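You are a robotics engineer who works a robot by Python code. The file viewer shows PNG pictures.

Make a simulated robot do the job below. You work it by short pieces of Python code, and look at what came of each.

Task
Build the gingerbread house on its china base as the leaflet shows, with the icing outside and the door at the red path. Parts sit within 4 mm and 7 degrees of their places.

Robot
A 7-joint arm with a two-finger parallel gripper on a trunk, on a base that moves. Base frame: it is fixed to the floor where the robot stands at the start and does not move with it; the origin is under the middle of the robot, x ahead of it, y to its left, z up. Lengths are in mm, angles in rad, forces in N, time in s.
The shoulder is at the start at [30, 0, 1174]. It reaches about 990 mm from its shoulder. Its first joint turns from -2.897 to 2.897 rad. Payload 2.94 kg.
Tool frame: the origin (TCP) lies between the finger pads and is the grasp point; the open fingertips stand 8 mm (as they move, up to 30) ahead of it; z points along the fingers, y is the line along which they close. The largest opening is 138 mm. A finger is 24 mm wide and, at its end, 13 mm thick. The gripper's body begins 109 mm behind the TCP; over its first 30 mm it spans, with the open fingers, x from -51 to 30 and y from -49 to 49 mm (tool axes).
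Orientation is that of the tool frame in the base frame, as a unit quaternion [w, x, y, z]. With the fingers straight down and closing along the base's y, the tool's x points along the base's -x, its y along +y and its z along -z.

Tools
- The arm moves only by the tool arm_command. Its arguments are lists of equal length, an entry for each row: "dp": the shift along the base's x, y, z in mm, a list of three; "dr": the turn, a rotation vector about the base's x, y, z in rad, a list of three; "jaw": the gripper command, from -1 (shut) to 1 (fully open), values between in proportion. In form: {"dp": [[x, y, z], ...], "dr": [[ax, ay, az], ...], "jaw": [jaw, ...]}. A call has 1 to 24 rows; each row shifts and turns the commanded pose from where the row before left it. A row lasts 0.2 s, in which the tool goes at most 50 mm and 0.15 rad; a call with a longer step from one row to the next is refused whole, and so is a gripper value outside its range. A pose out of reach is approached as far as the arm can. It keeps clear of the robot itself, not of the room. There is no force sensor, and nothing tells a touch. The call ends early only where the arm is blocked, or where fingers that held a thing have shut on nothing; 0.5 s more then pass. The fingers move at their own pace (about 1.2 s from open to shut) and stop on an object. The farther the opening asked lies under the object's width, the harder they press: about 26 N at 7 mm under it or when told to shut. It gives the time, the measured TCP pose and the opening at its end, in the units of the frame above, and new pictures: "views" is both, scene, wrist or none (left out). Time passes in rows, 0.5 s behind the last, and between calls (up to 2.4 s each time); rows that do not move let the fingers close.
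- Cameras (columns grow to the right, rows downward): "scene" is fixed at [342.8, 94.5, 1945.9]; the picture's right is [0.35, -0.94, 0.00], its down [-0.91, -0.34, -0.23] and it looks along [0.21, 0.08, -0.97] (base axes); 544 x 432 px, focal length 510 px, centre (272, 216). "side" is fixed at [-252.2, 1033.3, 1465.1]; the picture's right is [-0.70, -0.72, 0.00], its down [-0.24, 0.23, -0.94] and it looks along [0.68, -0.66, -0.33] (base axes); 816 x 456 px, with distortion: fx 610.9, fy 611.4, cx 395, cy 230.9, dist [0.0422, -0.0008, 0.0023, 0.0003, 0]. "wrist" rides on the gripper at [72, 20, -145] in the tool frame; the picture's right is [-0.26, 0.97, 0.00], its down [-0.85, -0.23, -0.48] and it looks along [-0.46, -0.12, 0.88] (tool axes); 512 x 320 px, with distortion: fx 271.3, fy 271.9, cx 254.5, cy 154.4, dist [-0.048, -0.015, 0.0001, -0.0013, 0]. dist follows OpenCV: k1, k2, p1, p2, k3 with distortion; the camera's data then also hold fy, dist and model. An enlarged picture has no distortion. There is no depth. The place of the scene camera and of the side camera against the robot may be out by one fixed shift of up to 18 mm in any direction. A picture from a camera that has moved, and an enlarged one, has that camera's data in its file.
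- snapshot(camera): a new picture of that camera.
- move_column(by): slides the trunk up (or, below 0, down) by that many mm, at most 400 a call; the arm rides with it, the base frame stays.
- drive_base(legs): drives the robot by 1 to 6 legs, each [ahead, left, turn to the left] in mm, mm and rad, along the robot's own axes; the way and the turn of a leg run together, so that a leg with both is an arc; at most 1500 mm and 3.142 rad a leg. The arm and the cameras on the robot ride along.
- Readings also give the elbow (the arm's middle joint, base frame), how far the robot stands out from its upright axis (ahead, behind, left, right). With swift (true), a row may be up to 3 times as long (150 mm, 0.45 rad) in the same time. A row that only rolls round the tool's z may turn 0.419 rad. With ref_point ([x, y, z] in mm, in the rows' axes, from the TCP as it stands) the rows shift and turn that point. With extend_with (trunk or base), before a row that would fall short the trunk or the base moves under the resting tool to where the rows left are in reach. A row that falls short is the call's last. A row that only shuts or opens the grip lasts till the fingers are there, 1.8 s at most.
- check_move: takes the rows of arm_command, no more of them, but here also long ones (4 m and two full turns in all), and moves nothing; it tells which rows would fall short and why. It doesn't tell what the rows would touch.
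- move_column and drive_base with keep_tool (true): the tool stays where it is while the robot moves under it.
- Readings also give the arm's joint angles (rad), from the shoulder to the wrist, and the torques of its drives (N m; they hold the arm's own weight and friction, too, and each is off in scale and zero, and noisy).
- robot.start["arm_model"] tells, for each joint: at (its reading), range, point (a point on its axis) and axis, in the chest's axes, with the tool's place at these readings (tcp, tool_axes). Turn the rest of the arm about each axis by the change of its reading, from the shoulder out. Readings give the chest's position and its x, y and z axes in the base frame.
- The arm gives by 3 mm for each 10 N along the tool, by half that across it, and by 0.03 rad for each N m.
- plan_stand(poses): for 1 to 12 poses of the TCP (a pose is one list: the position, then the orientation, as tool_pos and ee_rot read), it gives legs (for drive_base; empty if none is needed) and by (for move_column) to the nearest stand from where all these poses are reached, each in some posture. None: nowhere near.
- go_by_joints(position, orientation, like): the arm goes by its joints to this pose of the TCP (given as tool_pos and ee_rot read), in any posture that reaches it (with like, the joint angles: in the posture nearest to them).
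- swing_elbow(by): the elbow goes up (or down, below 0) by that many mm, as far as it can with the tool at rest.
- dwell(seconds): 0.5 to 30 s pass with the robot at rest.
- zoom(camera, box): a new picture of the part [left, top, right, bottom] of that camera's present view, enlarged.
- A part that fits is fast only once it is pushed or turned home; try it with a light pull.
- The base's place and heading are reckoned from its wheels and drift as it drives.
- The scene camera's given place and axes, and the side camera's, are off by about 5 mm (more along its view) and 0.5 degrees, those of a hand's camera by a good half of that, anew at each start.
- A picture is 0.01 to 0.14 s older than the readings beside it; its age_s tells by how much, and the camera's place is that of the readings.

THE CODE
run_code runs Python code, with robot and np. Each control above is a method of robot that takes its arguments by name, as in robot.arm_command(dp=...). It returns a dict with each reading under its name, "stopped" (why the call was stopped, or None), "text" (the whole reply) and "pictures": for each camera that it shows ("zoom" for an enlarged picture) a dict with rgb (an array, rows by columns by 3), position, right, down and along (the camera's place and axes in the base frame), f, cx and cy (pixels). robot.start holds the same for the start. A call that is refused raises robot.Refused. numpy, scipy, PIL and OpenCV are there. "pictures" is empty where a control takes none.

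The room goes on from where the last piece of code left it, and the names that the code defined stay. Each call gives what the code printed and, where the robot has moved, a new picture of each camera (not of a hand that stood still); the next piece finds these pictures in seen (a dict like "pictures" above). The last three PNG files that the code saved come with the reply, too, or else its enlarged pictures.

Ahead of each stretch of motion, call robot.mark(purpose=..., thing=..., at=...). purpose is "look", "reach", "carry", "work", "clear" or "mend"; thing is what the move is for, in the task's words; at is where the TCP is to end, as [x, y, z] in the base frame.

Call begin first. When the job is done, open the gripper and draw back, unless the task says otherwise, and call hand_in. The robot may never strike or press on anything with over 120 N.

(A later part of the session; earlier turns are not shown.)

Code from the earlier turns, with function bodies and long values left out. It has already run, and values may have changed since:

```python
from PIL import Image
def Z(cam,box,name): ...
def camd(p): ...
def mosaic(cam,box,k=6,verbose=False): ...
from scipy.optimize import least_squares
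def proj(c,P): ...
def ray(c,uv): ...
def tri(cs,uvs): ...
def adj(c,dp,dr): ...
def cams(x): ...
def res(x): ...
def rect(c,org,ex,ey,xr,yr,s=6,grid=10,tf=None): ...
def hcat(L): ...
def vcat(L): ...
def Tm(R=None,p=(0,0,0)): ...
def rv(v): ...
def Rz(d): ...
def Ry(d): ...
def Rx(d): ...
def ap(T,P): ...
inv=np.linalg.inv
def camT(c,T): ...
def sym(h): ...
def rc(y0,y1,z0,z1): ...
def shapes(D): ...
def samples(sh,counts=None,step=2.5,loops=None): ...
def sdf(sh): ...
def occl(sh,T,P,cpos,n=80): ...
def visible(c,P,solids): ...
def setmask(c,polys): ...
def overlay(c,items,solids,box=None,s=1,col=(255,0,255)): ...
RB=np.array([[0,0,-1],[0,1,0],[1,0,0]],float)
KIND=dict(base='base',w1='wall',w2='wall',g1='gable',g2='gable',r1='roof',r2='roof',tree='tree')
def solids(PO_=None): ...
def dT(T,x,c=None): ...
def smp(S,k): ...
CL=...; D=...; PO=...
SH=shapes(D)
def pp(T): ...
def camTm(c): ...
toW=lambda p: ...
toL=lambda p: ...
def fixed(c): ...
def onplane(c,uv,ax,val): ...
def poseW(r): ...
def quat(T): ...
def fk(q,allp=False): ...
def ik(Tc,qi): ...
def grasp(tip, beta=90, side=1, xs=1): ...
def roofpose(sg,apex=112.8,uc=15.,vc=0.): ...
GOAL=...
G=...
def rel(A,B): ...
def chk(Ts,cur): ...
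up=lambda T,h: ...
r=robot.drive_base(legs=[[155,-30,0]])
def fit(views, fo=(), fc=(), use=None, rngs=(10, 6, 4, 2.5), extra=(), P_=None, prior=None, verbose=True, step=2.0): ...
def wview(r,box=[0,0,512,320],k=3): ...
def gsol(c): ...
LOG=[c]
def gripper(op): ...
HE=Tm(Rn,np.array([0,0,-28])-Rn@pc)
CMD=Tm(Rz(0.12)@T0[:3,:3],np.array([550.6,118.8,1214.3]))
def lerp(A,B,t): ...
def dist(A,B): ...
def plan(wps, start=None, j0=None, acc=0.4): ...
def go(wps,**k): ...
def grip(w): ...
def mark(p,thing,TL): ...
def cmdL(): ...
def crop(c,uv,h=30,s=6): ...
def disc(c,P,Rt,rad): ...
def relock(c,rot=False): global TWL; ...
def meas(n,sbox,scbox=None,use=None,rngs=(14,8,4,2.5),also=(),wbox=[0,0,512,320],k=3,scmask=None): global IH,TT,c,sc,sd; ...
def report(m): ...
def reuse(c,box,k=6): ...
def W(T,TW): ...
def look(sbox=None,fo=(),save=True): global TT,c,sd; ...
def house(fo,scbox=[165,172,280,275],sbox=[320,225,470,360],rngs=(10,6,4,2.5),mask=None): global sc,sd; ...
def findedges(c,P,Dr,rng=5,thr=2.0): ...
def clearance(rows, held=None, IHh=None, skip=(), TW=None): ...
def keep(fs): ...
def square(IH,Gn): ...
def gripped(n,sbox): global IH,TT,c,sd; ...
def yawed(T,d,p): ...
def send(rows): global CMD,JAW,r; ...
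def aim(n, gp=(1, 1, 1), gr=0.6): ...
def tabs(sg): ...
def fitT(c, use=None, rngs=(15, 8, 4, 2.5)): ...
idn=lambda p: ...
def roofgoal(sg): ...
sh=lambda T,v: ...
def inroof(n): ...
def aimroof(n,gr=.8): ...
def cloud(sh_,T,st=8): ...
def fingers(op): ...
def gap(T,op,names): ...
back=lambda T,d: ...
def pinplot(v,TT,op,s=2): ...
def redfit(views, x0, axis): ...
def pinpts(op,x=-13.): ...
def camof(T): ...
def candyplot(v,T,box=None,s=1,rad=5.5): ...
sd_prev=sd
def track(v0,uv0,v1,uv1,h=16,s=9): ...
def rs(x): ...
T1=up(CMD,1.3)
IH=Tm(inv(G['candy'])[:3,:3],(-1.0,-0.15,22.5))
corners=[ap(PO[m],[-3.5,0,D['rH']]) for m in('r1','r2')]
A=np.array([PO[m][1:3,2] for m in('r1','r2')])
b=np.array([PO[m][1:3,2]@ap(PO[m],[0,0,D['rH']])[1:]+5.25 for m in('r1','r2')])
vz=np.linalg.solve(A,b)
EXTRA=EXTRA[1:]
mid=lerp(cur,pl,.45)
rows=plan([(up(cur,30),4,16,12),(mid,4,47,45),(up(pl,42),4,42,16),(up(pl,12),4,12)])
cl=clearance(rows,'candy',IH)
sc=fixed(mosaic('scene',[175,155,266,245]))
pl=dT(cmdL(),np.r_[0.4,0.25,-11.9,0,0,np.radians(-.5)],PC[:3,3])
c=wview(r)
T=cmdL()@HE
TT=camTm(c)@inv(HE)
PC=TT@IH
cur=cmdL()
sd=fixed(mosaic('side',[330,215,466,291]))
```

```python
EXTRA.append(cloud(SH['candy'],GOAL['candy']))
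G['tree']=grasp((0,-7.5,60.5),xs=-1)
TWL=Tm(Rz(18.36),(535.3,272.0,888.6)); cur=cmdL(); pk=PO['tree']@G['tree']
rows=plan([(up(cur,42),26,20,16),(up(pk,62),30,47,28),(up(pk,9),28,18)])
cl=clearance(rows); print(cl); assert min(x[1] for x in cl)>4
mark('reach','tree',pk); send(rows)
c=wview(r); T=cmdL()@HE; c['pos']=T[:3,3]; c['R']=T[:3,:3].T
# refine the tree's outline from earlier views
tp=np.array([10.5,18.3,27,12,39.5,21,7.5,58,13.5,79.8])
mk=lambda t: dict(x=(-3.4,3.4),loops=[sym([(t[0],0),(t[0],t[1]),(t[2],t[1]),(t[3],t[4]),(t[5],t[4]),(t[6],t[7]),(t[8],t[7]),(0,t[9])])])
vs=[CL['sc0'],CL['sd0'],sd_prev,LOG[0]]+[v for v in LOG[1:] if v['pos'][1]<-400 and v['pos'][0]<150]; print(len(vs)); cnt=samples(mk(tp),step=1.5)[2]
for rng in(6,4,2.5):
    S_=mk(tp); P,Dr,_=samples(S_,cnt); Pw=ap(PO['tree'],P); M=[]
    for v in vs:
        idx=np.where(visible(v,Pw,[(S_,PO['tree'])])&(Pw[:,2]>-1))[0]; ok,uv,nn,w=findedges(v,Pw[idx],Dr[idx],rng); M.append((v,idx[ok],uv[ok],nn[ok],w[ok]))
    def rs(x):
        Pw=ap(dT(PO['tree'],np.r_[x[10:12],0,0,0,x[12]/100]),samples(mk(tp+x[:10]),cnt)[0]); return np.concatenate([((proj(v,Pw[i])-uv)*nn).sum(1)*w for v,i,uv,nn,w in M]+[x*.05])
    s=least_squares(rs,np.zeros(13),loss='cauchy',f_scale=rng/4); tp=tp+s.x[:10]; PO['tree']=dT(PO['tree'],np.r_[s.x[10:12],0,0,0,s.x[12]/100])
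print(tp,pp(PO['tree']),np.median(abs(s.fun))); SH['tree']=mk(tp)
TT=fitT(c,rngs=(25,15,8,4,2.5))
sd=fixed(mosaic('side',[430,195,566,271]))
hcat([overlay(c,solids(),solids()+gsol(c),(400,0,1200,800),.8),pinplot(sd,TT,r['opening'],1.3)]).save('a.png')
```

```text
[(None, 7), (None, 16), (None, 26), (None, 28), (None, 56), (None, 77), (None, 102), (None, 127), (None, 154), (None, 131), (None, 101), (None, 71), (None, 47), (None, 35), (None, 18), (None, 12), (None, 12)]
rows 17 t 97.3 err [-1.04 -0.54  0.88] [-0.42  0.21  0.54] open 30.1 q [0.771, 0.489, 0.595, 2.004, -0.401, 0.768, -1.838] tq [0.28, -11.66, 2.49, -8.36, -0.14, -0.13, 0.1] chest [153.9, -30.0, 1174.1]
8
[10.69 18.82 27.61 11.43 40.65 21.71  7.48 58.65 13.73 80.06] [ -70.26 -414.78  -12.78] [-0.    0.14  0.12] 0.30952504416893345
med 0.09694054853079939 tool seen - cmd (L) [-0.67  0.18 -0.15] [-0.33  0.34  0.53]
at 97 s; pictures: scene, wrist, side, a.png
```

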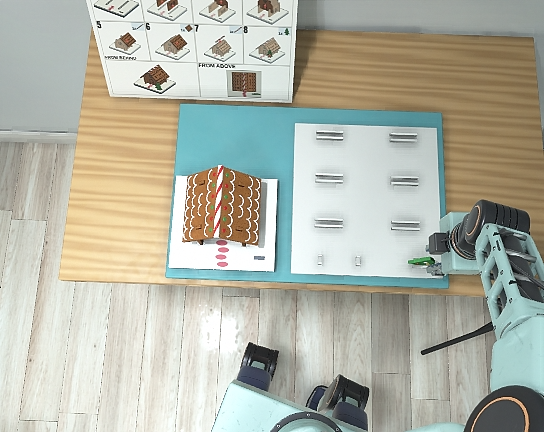

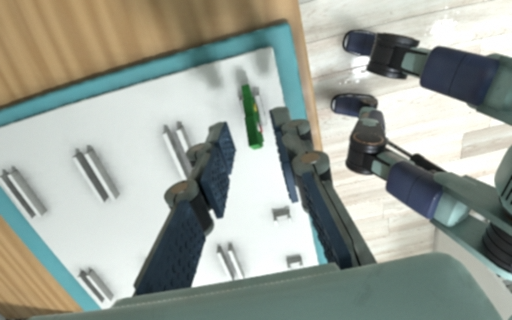

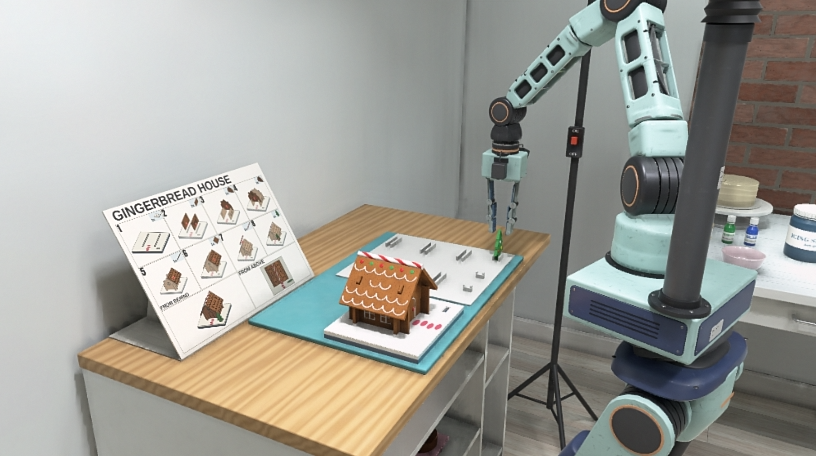

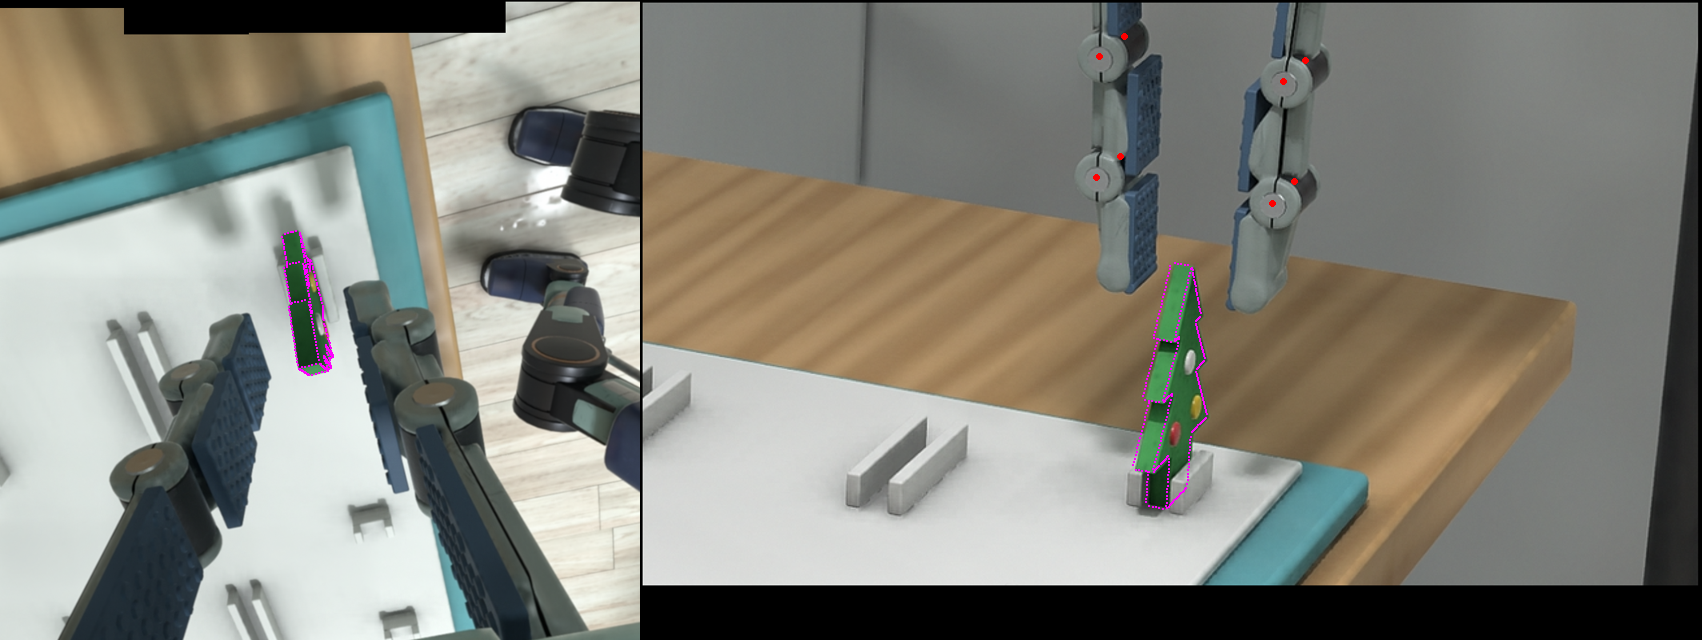

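```python
relock(c,True); pk=PO['tree']@G['tree']
go([(pk,20,7)]); grip(0)
assert 4<r['opening']<11
c=wview(r,[100,0,400,320]); T=cmdL()@HE; c['pos']=T[:3,3]; c['R']=T[:3,:3].T
sd=fixed(mosaic('side',[430,195,566,271])); sc=fixed(mosaic('scene',[380,225,471,297]))
PO.update(fit({'sd':sd,'sc':sc},fo=['tree'],use=['tree'],extra=gsol(c),rngs=(8,4,2.5),prior={'tree':(.3,.01)})); print(pp(PO['tree']))
TT=fitT(c); print('in hand',pp(G['tree']@inv(TT)@PO['tree'])); IH=square(inv(TT)@PO['tree'],G['tree'])
assert dist(G['tree']@IH,np.eye(4))[0]<3.5
TWL=Tm(Rz(18.05),(535.5,272.3,888.6)); cur=cmdL(); pl=GOAL['tree']@inv(IH)
rows=plan([(up(cur,36),0,16,14),(sh(pl,(-6,-35,48)),0,45,25),(sh(pl,(-.5,-.5,13)),0,14)])
cl=clearance(rows,'tree',IH); print(len(rows),cl)
mark('carry','tree',pl); send(rows)
meas('tree',[380,255,516,335],[215,215,306,287])
```

```text
TWL [540.24 273.25 891.62] [ 0.38 -0.28 17.83]
rows 2 t 98.0 err [-0.18 -0.15  1.03] [-0.19 -0.05  0.7 ] open 19.8 q [0.77, 0.508, 0.586, 2.005, -0.405, 0.744, -1.833] tq [0.9, -11.21, 3.02, -8.83, -0.05, -0.14, 0.01] chest [153.9, -30.2, 1174.0]
rows 1 t 98.8 err [-0.18 -0.05  1.03] [-0.19 -0.05  0.7 ] open 7.2 q [0.77, 0.508, 0.586, 2.005, -0.405, 0.744, -1.833] tq [0.83, -11.26, 3.0, -8.54, -0.01, -0.01, 0.07] chest [153.8, -30.0, 1174.0]
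  fit: sd/tree 117 0.10 | sc/tree 64 0.11
[ -71.19 -415.06  -13.12] [0.19 0.91 0.34]
med 0.00887485029928547 tool seen - cmd (L) [-0.45 -1.37  1.51] [ 0.14 -0.32  0.16]
in hand [-0.96  0.88 -1.88] [0.06 1.09 0.05]
13 [(277, 303), (278, 306), (259, 289), (218, 250), (176, 210), (135, 173), (97, 139), (66, 106), (38, 73), (20, 49), (18, 33), (12, 19), (6, 11)]
rows 13 t 101.9 err [-1.47  1.1   0.92] [-0.29  0.17  0.34] open 7.2 q [0.117, 0.339, 0.778, 2.231, -0.38, 0.7, -0.963] tq [1.25, -8.45, 2.59, -7.9, 0.01, -0.11, -0.01] chest [153.8, -30.0, 1174.1]
  fit: w/base 154 0.10 | w/w2 70 0.22 | w/g1 43 0.72 | w/r1 155 0.18 | w/r2 68 0.50 | w/tree 45 0.23 | sd/tree 147 0.19
tool seen - cmd (L) [-1.88  0.99 -0.6 ] [-0.18  0.38  0.26]
in hand [-0.6   0.55 -0.39] [-0.12  0.56 -0.  ]
tree off goal [-3.26 -0.13 13.86] [-0.36  0.48  0.26]
at 102 s; pictures: scene, wrist, side, a.png, b.png, c.png
```

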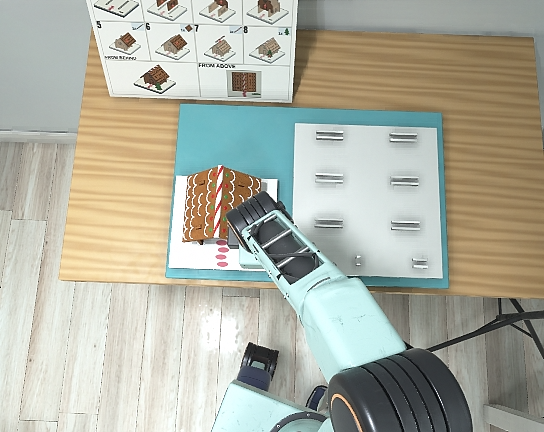

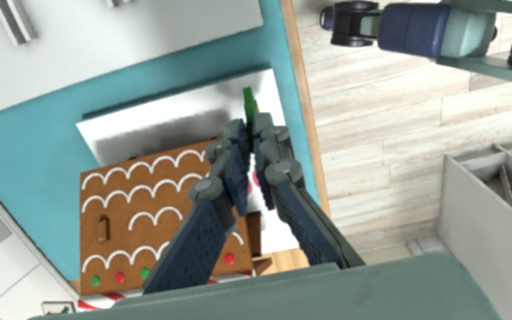

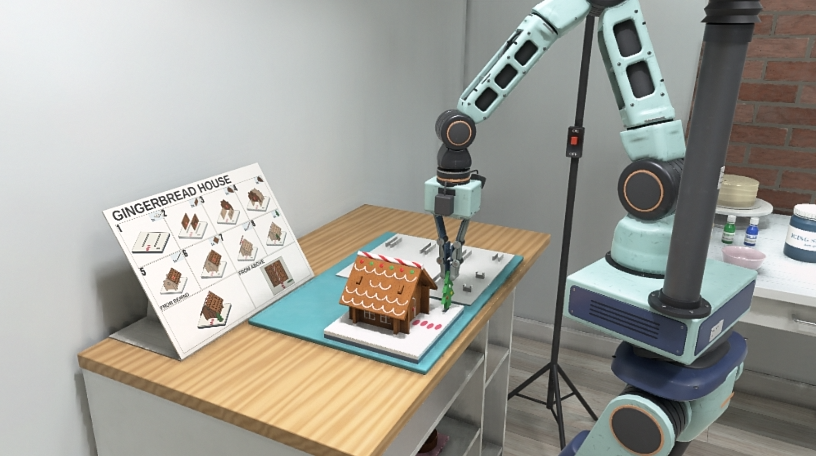

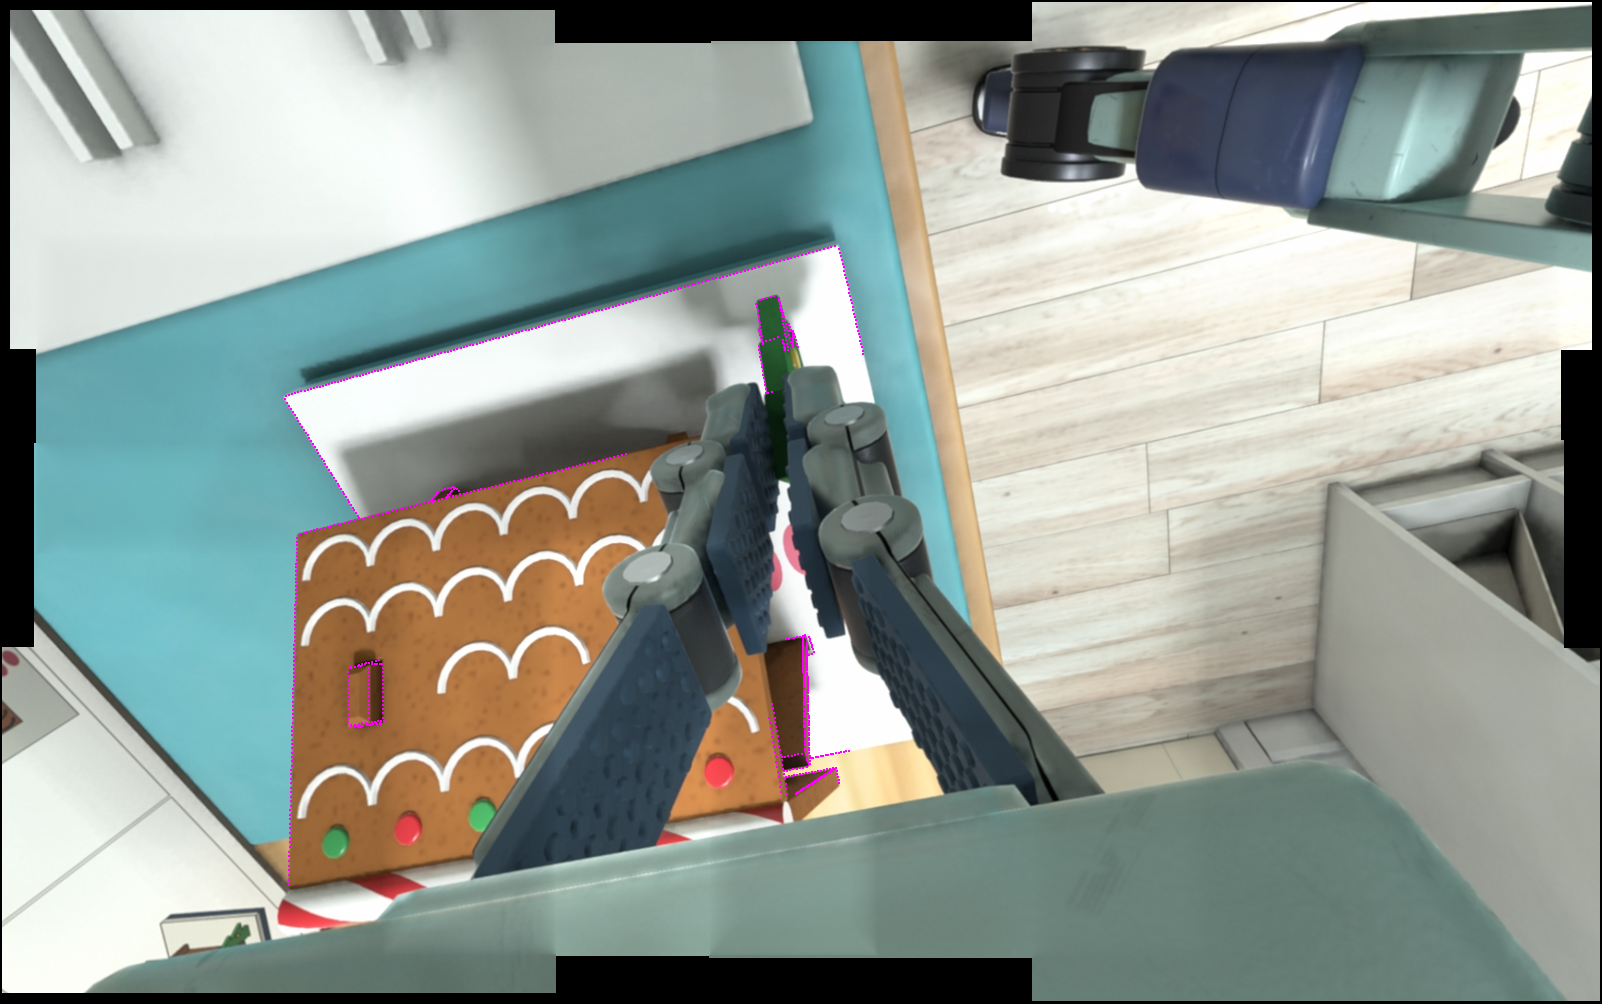

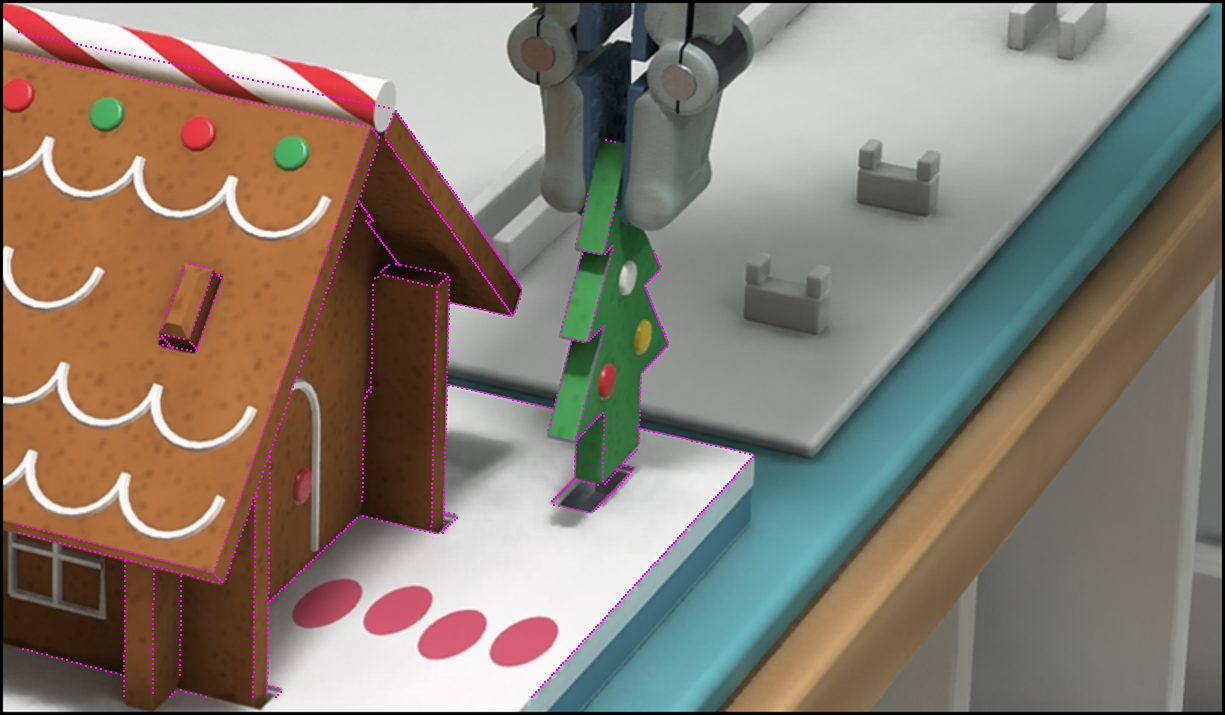

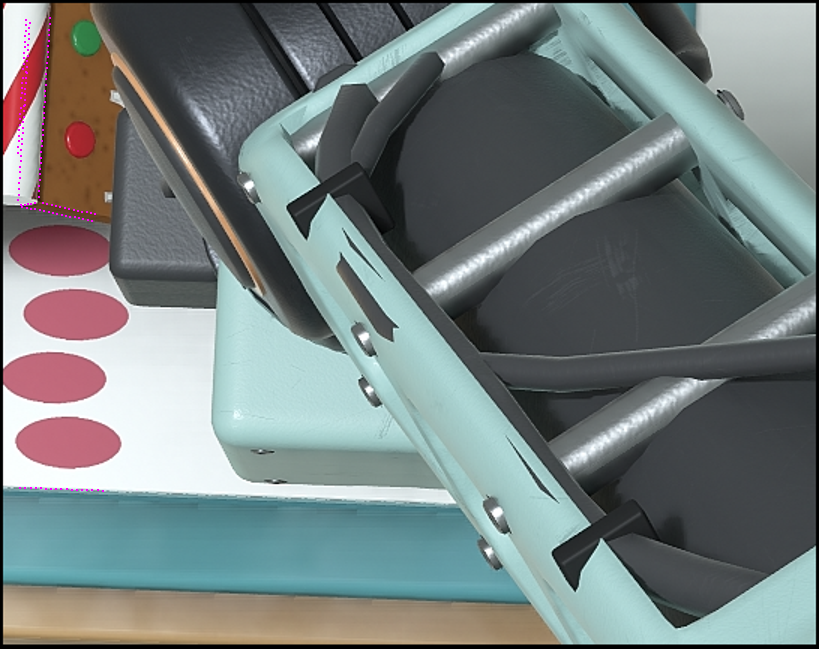

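```python
GOAL['tree']=Tm(p=(-72.95,-77.95,-7.6))
relock(c); pl=aim('tree',(.9,1,1),.6)
go([(up(pl,11),0,3,1),(up(pl,8.2),0,2)])
meas('tree',[380,255,516,331]); keep('b'); print(gap(TT,7,['r1']))
```

```text
TWL [537.74 272.08 889.2 ] [ 0.    0.   18.05]
rows 3 t 103.0 err [-0.8  -0.22  1.01] [-0.03 -0.03  0.59] open 7.2 q [0.113, 0.354, 0.764, 2.234, -0.396, 0.672, -0.96] tq [1.38, -8.44, 2.6, -7.64, 0.03, -0.17, 0.01] chest [153.8, -30.1, 1174.1]
  fit: w/base 154 0.12 | w/w2 65 0.21 | w/g1 45 0.66 | w/r1 151 0.14 | w/r2 23 0.20 | w/tree 46 0.17 | sd/tree 145 0.15
tool seen - cmd (L) [ 1.34 -0.63 -0.36] [0.12 0.17 0.39]
in hand [-0.6   0.66 -0.56] [-0.05  0.58  0.06]
tree off goal [ 1.13 -0.12  7.7 ] [0.23 0.01 0.29]
{'r1': np.float64(9.2)}
at 103 s; pictures: scene, wrist, side, b.png
```

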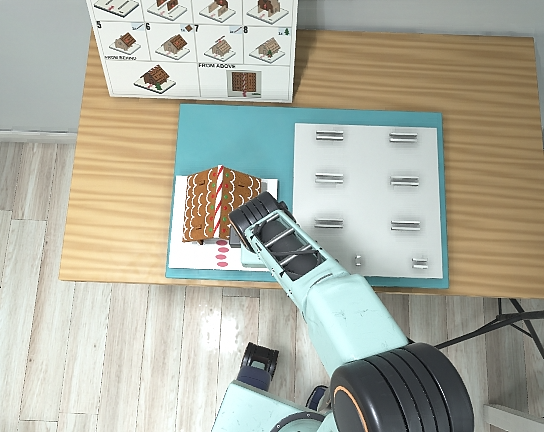

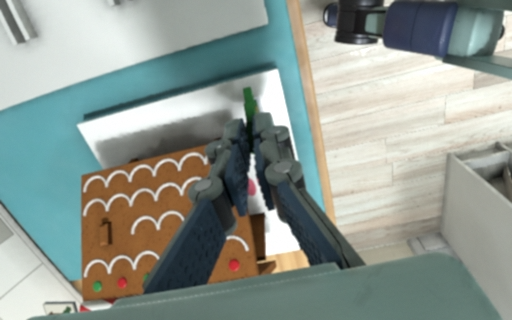

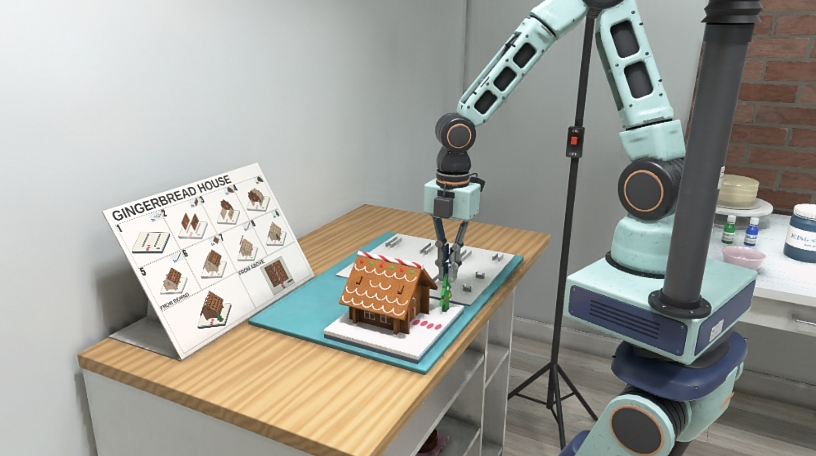

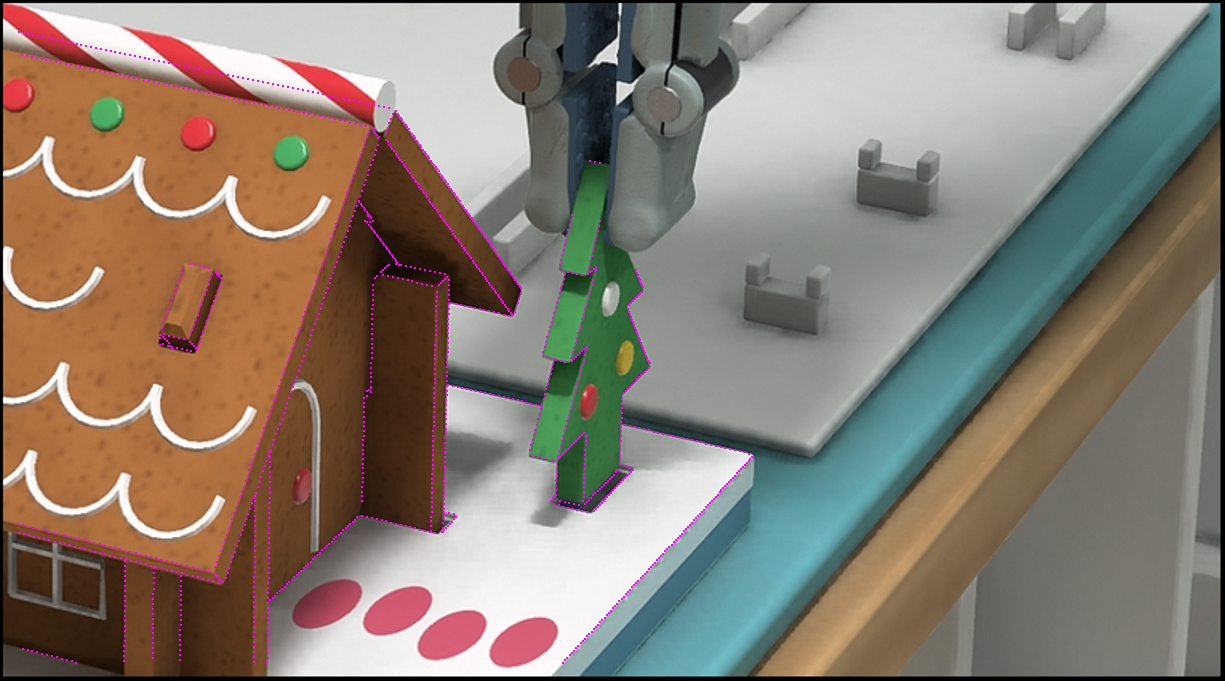

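```python
relock(c); pl=aim('tree',(1,1,1),0)
go([(up(pl,7.3),0,1.2,.2),(up(pl,3.8),0,2)])
meas('tree',[380,255,516,331]); keep('b'); print(gap(TT,7,['r1']))
```

```text
TWL [536.37 272.23 889.57] [ 0.    0.   18.05]
rows 3 t 103.8 err [-0.09  0.22  1.61] [-0.03 -0.03  0.59] open 7.2 q [0.112, 0.356, 0.763, 2.238, -0.4, 0.667, -0.955] tq [0.22, -8.54, 2.2, -7.62, -0.15, -0.15, 0.1] chest [153.8, -30.0, 1174.0]
  fit: w/base 154 0.12 | w/w2 69 0.15 | w/g1 45 0.74 | w/r1 151 0.16 | w/r2 20 0.11 | w/tree 44 0.14 | sd/tree 134 0.11
tool seen - cmd (L) [ 0.3  -0.22  2.25] [0.13 0.15 0.39]
in hand [-0.61  0.86 -0.51] [0.04 0.63 0.09]
tree off goal [0.24 0.06 6.1 ] [0.33 0.04 0.32]
{'r1': np.float64(8.1)}
at 104 s; pictures: scene, wrist, side, b.png
```

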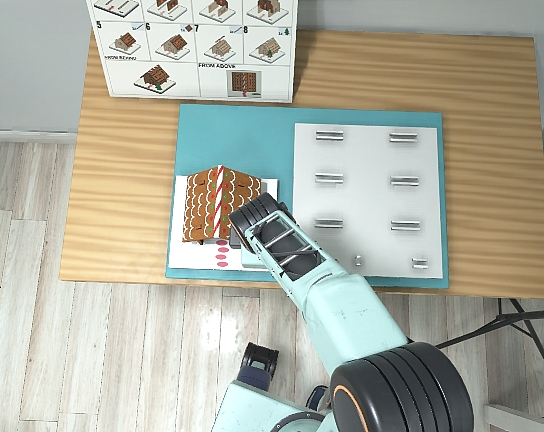

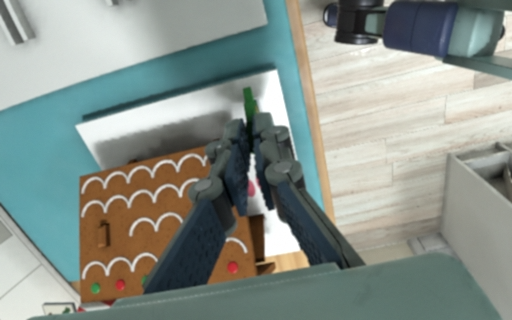

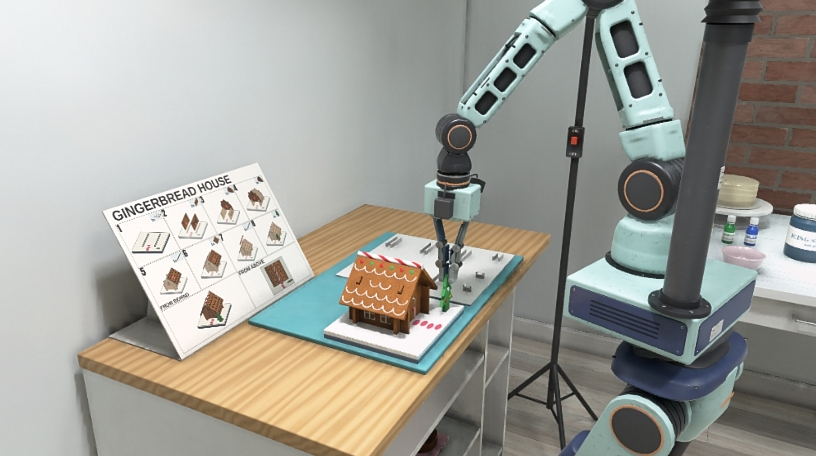

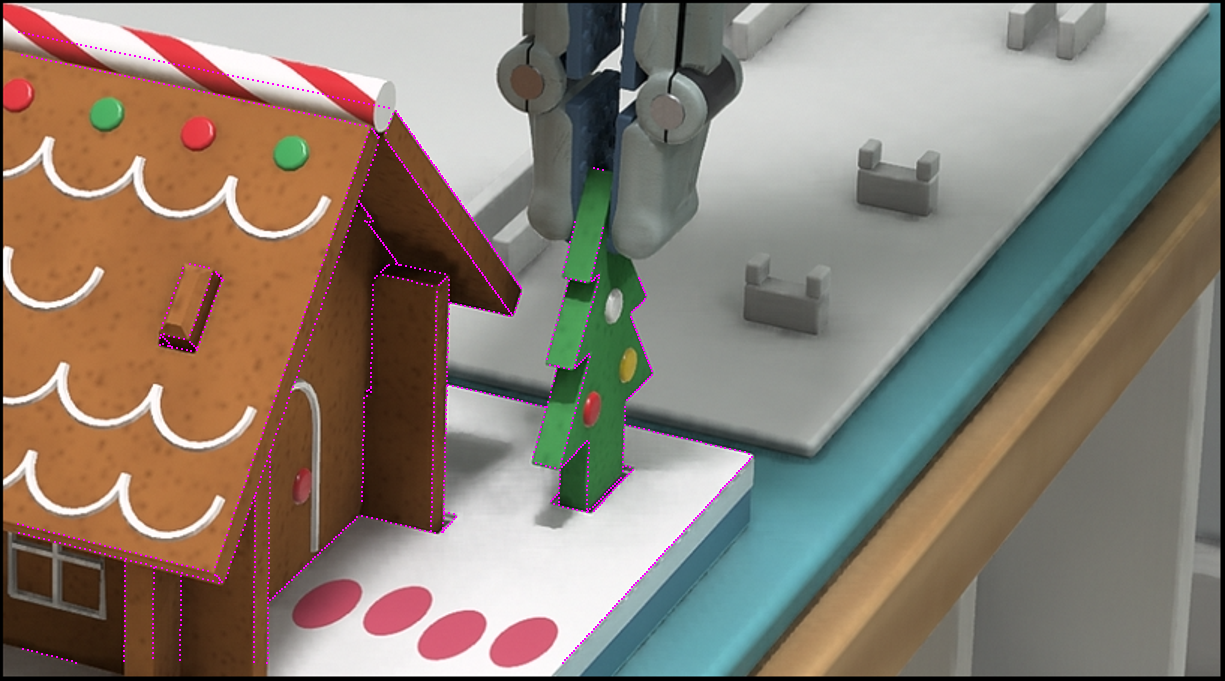

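```python
relock(c); pl=aim('tree',(1,1,1),0)
go([(up(pl,2.8),0,2)])
meas('tree',[380,255,516,331]); keep('b'); print(gap(TT,7,['r1']))
```

```text
TWL [536.11 272.3  887.32] [ 0.    0.   18.05]
rows 2 t 104.5 err [-1.38 -0.25  0.51] [ 0.13 -0.    0.59] open 7.2 q [0.101, 0.367, 0.752, 2.244, -0.414, 0.653, -0.942] tq [0.39, -8.79, 2.39, -7.49, -0.11, -0.14, 0.09] chest [153.9, -30.0, 1174.0]
  fit: w/base 154 0.12 | w/w2 66 0.14 | w/g1 47 0.71 | w/r1 145 0.16 | w/tree 43 0.18 | sd/tree 125 0.11
tool seen - cmd (L) [-0.59 -0.01 -1.71] [0.14 0.19 0.36]
in hand [-0.56  0.84 -0.64] [0.06 0.6  0.09]
tree off goal [-0.68  0.05  0.96] [0.36 0.05 0.3 ]
{'r1': np.float64(4.9)}
at 105 s; pictures: scene, wrist, side, b.png
```

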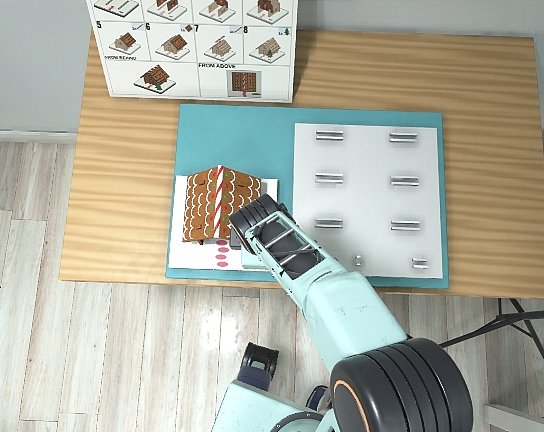

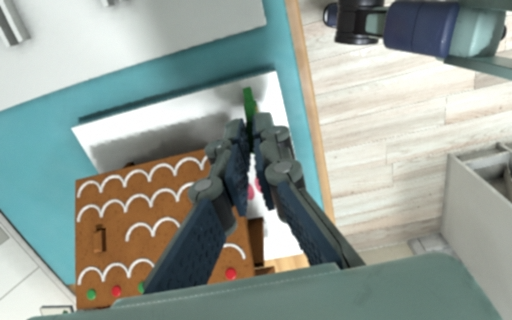

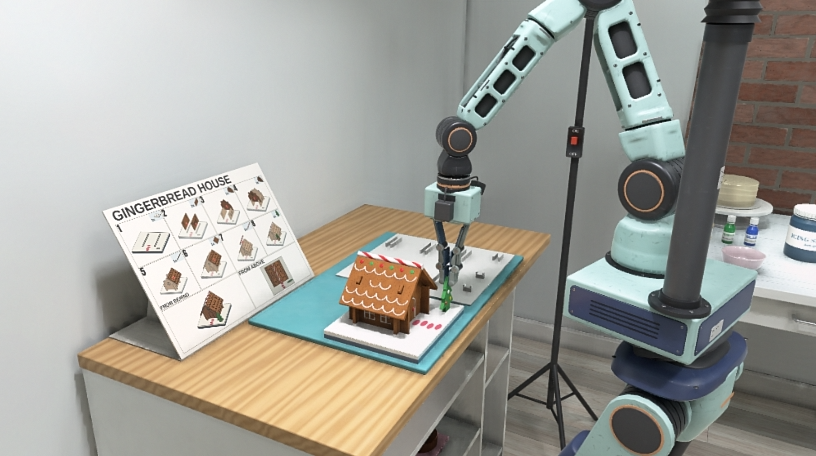

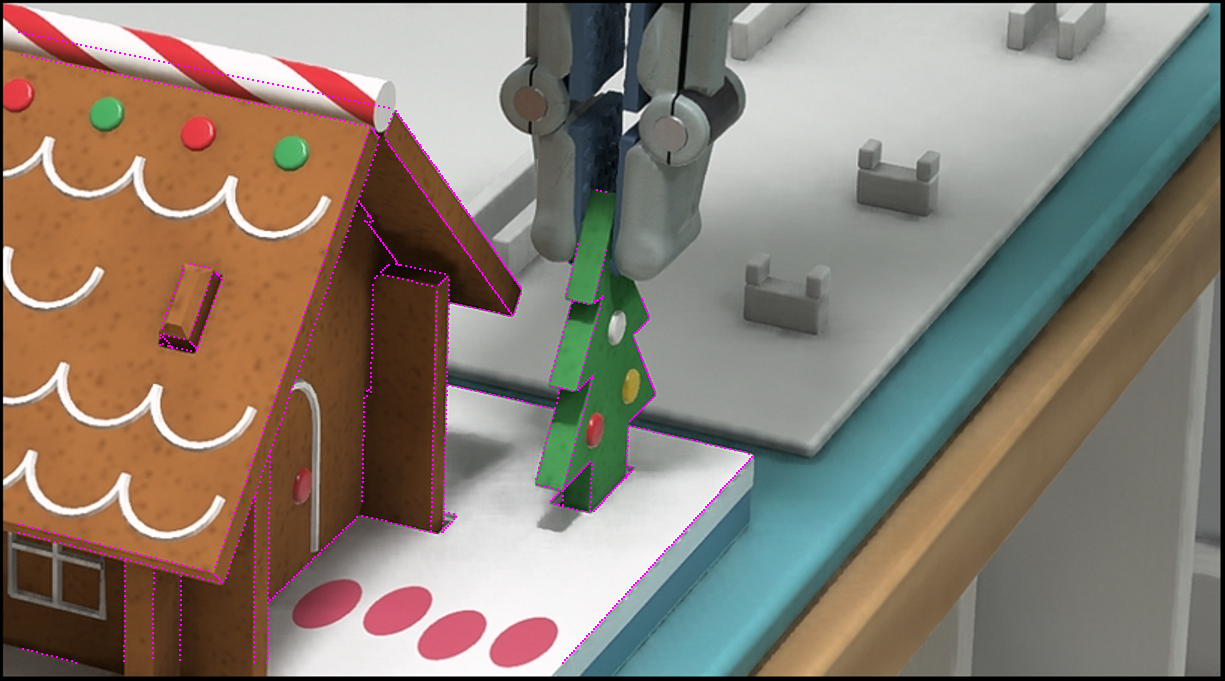

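```python
relock(c); pl=aim('tree',(.6,1,1),0)
mark('work','tree',pl)
go([(up(pl,-0.8),0,2)])
meas('tree',[380,255,516,331]); keep('b'); print(gap(TT,7,['r1']),gap(TT,18,['r1']))
```

```text
TWL [536.78 272.46 889.03] [ 0.    0.   18.05]
rows 2 t 105.2 err [-0.28  1.07  0.57] [0.04 0.06 0.59] open 7.2 q [0.096, 0.374, 0.747, 2.239, -0.419, 0.653, -0.939] tq [0.03, -8.28, 2.17, -8.62, -0.16, -0.06, 0.04] chest [153.7, -30.1, 1174.0]
  fit: w/base 155 0.12 | w/w2 61 0.15 | w/g1 48 0.76 | w/r1 148 0.16 | w/tree 42 0.14 | sd/tree 123 0.09
tool seen - cmd (L) [0.89 0.01 0.37] [0.14 0.25 0.36]
in hand [-0.52  0.69 -0.74] [-0.04  0.58  0.06]
tree off goal [ 0.47 -0.06 -0.53] [0.26 0.09 0.27]
{'r1': np.float64(3.6)} {'r1': np.float64(3.5)}
at 105 s; pictures: scene, wrist, side, b.png
```

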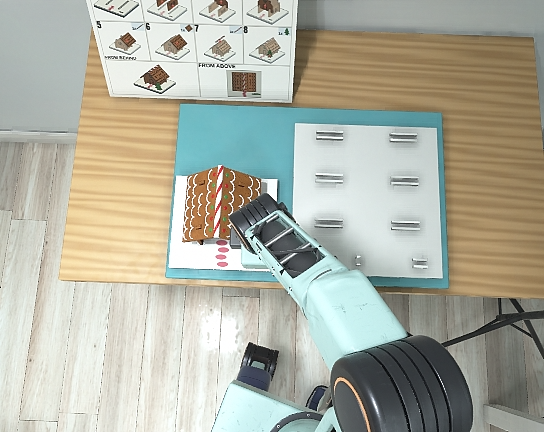

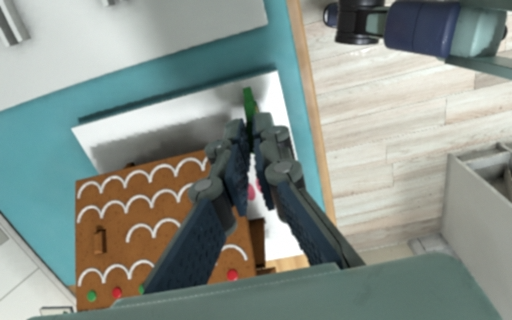

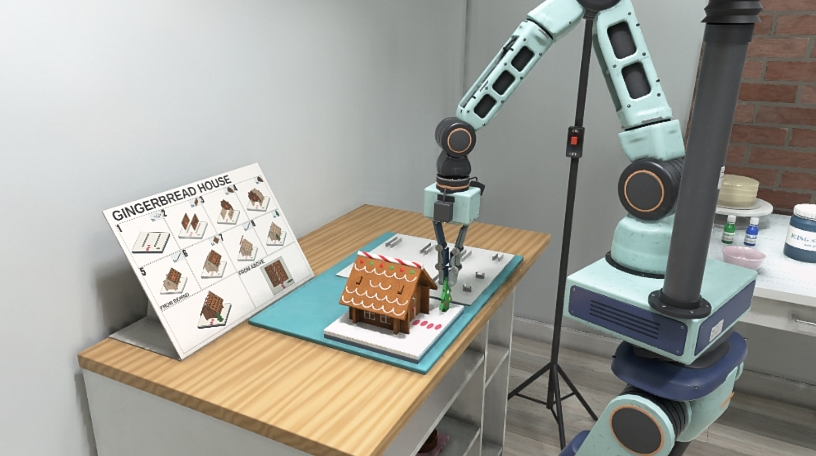

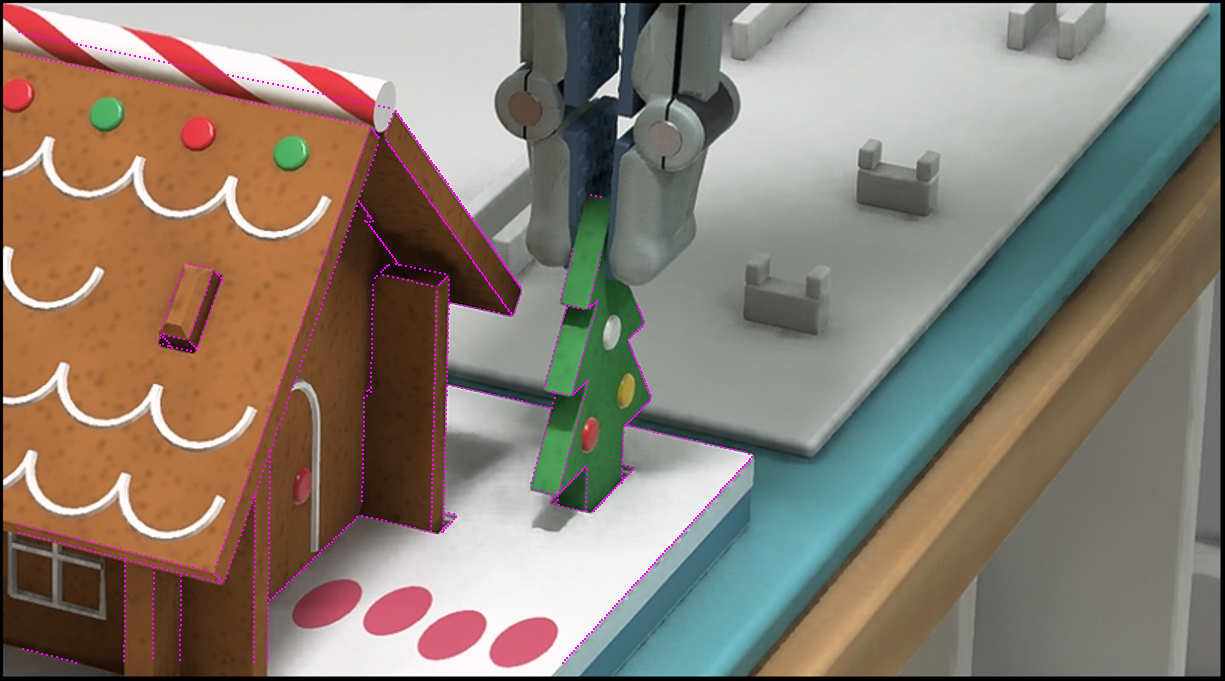

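```python
cur=cmdL(); end=sh(cur,(0,-170,170))
rows=plan([(sh(cur,(0,-6,48)),26,20,16),(sh(cur,(0,-70,115)),70,45,30),(end,138,40)],j0=20)
cl=clearance(rows); print(cl); assert min(x[1] for x in cl)>=4
mark('clear','tree',end); grip(20); send(rows)
c=wview(r); T=cmdL()@HE; c['pos']=T[:3,3]; c['R']=T[:3,:3].T
fit({'w':c},fc=['w'],extra=gsol(c),rngs=(25,15,8,4),verbose=False)
sd=fixed(mosaic('side',[318,240,470,362])); sc=fixed(mosaic('scene',[165,158,282,276]))
NOM=dict(base=Tm(RB),w1=Tm(Rz(90),(15,-45,-7.7)),w2=Tm(Rz(-90),(15,45,-7.7)),g1=Tm(Rz(180),(60,0,0.2)),g2=Tm(Rz(0),(-30,0,0.2)),r2=roofpose(1),r1=roofpose(-1),tree=Tm(p=(-73,-78,-7.7)))
PO.update(fit({'w':c,'sd':sd,'sc':sc},fo=list(NOM),fc=['w'],extra=gsol(c)+[(SH['candy'],GOAL['candy'])],rngs=(8,5,3,2.5),prior={n:(3,.05) for n in NOM}))
for n in NOM: d_,a_=dist(NOM[n],PO[n]); print(n,round(d_,1),'mm',round(np.degrees(a_),1),'deg')
redfit([sd,sc,c],[0.4,119.7,0,0,5.2,15.4],'u')
hcat([candyplot(v,GOAL['candy'],None,1,5.25) for v in(sd,sc)]).save('a.png'); Image.fromarray(c['im']).save('b.png'); overlay(sd,[],[],s=1.3).save('c.png')
```

```text
[(None, 7), (None, 10), (None, 33), (None, 73), (None, 117), (None, 160), (None, 204), (None, 235), (None, 245)]
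rows 1 t 105.7 err [-0.18  1.17  0.47] [0.04 0.06 0.59] open 20.1 q [0.096, 0.374, 0.747, 2.239, -0.419, 0.654, -0.939] tq [0.7, -8.89, 2.66, -7.58, -0.11, -0.14, 0.08] chest [153.8, -30.0, 1174.0]
rows 9 t 108.1 err [ 0.14  0.1  -1.73] [-0.28  0.01  0.34] open 137.8 q [0.59, -0.012, 0.679, 2.035, 0.01, 1.103, -1.803] tq [-0.01, -5.28, -0.44, -10.54, -0.15, -0.11, 0.11] chest [153.9, -30.0, 1174.0]
  fit: w/base 273 0.10 | w/w1 6 0.51 | w/w2 58 0.66 | w/g1 67 0.22 | w/g2 70 0.25 | w/r1 339 0.23 | w/r2 90 0.44 | w/tree 109 0.36 | sd/base 286 0.08 | sd/w1 76 0.13 | sd/w2 55 0.07 | sd/g1 69 0.07 | sd/g2 122 0.08 | sd/r1 109 0.14 | sd/r2 366 0.23 | sd/tree 157 0.12 | sc/base 341 0.09 | sc/w1 42 0.17 | sc/w2 51 0.06 | sc/g1 53 0.29 | sc/g2 49 0.34 | sc/r1 282 0.09 | sc/r2 245 0.11 | sc/tree 131 0.11
base 0.1 mm 0.0 deg
w1 0.6 mm 0.4 deg
w2 2.8 mm 0.2 deg
g1 1.0 mm 0.2 deg
g2 1.2 mm 0.2 deg
r2 1.2 mm 0.1 deg
r1 0.2 mm 0.1 deg
tree 0.7 mm 0.3 deg
15 0.048231887552474983 [  0.38 120.56   5.2 ] [-0.06 -0.03]
at 108 s; pictures: scene, wrist, side, a.png, b.png, c.png
```

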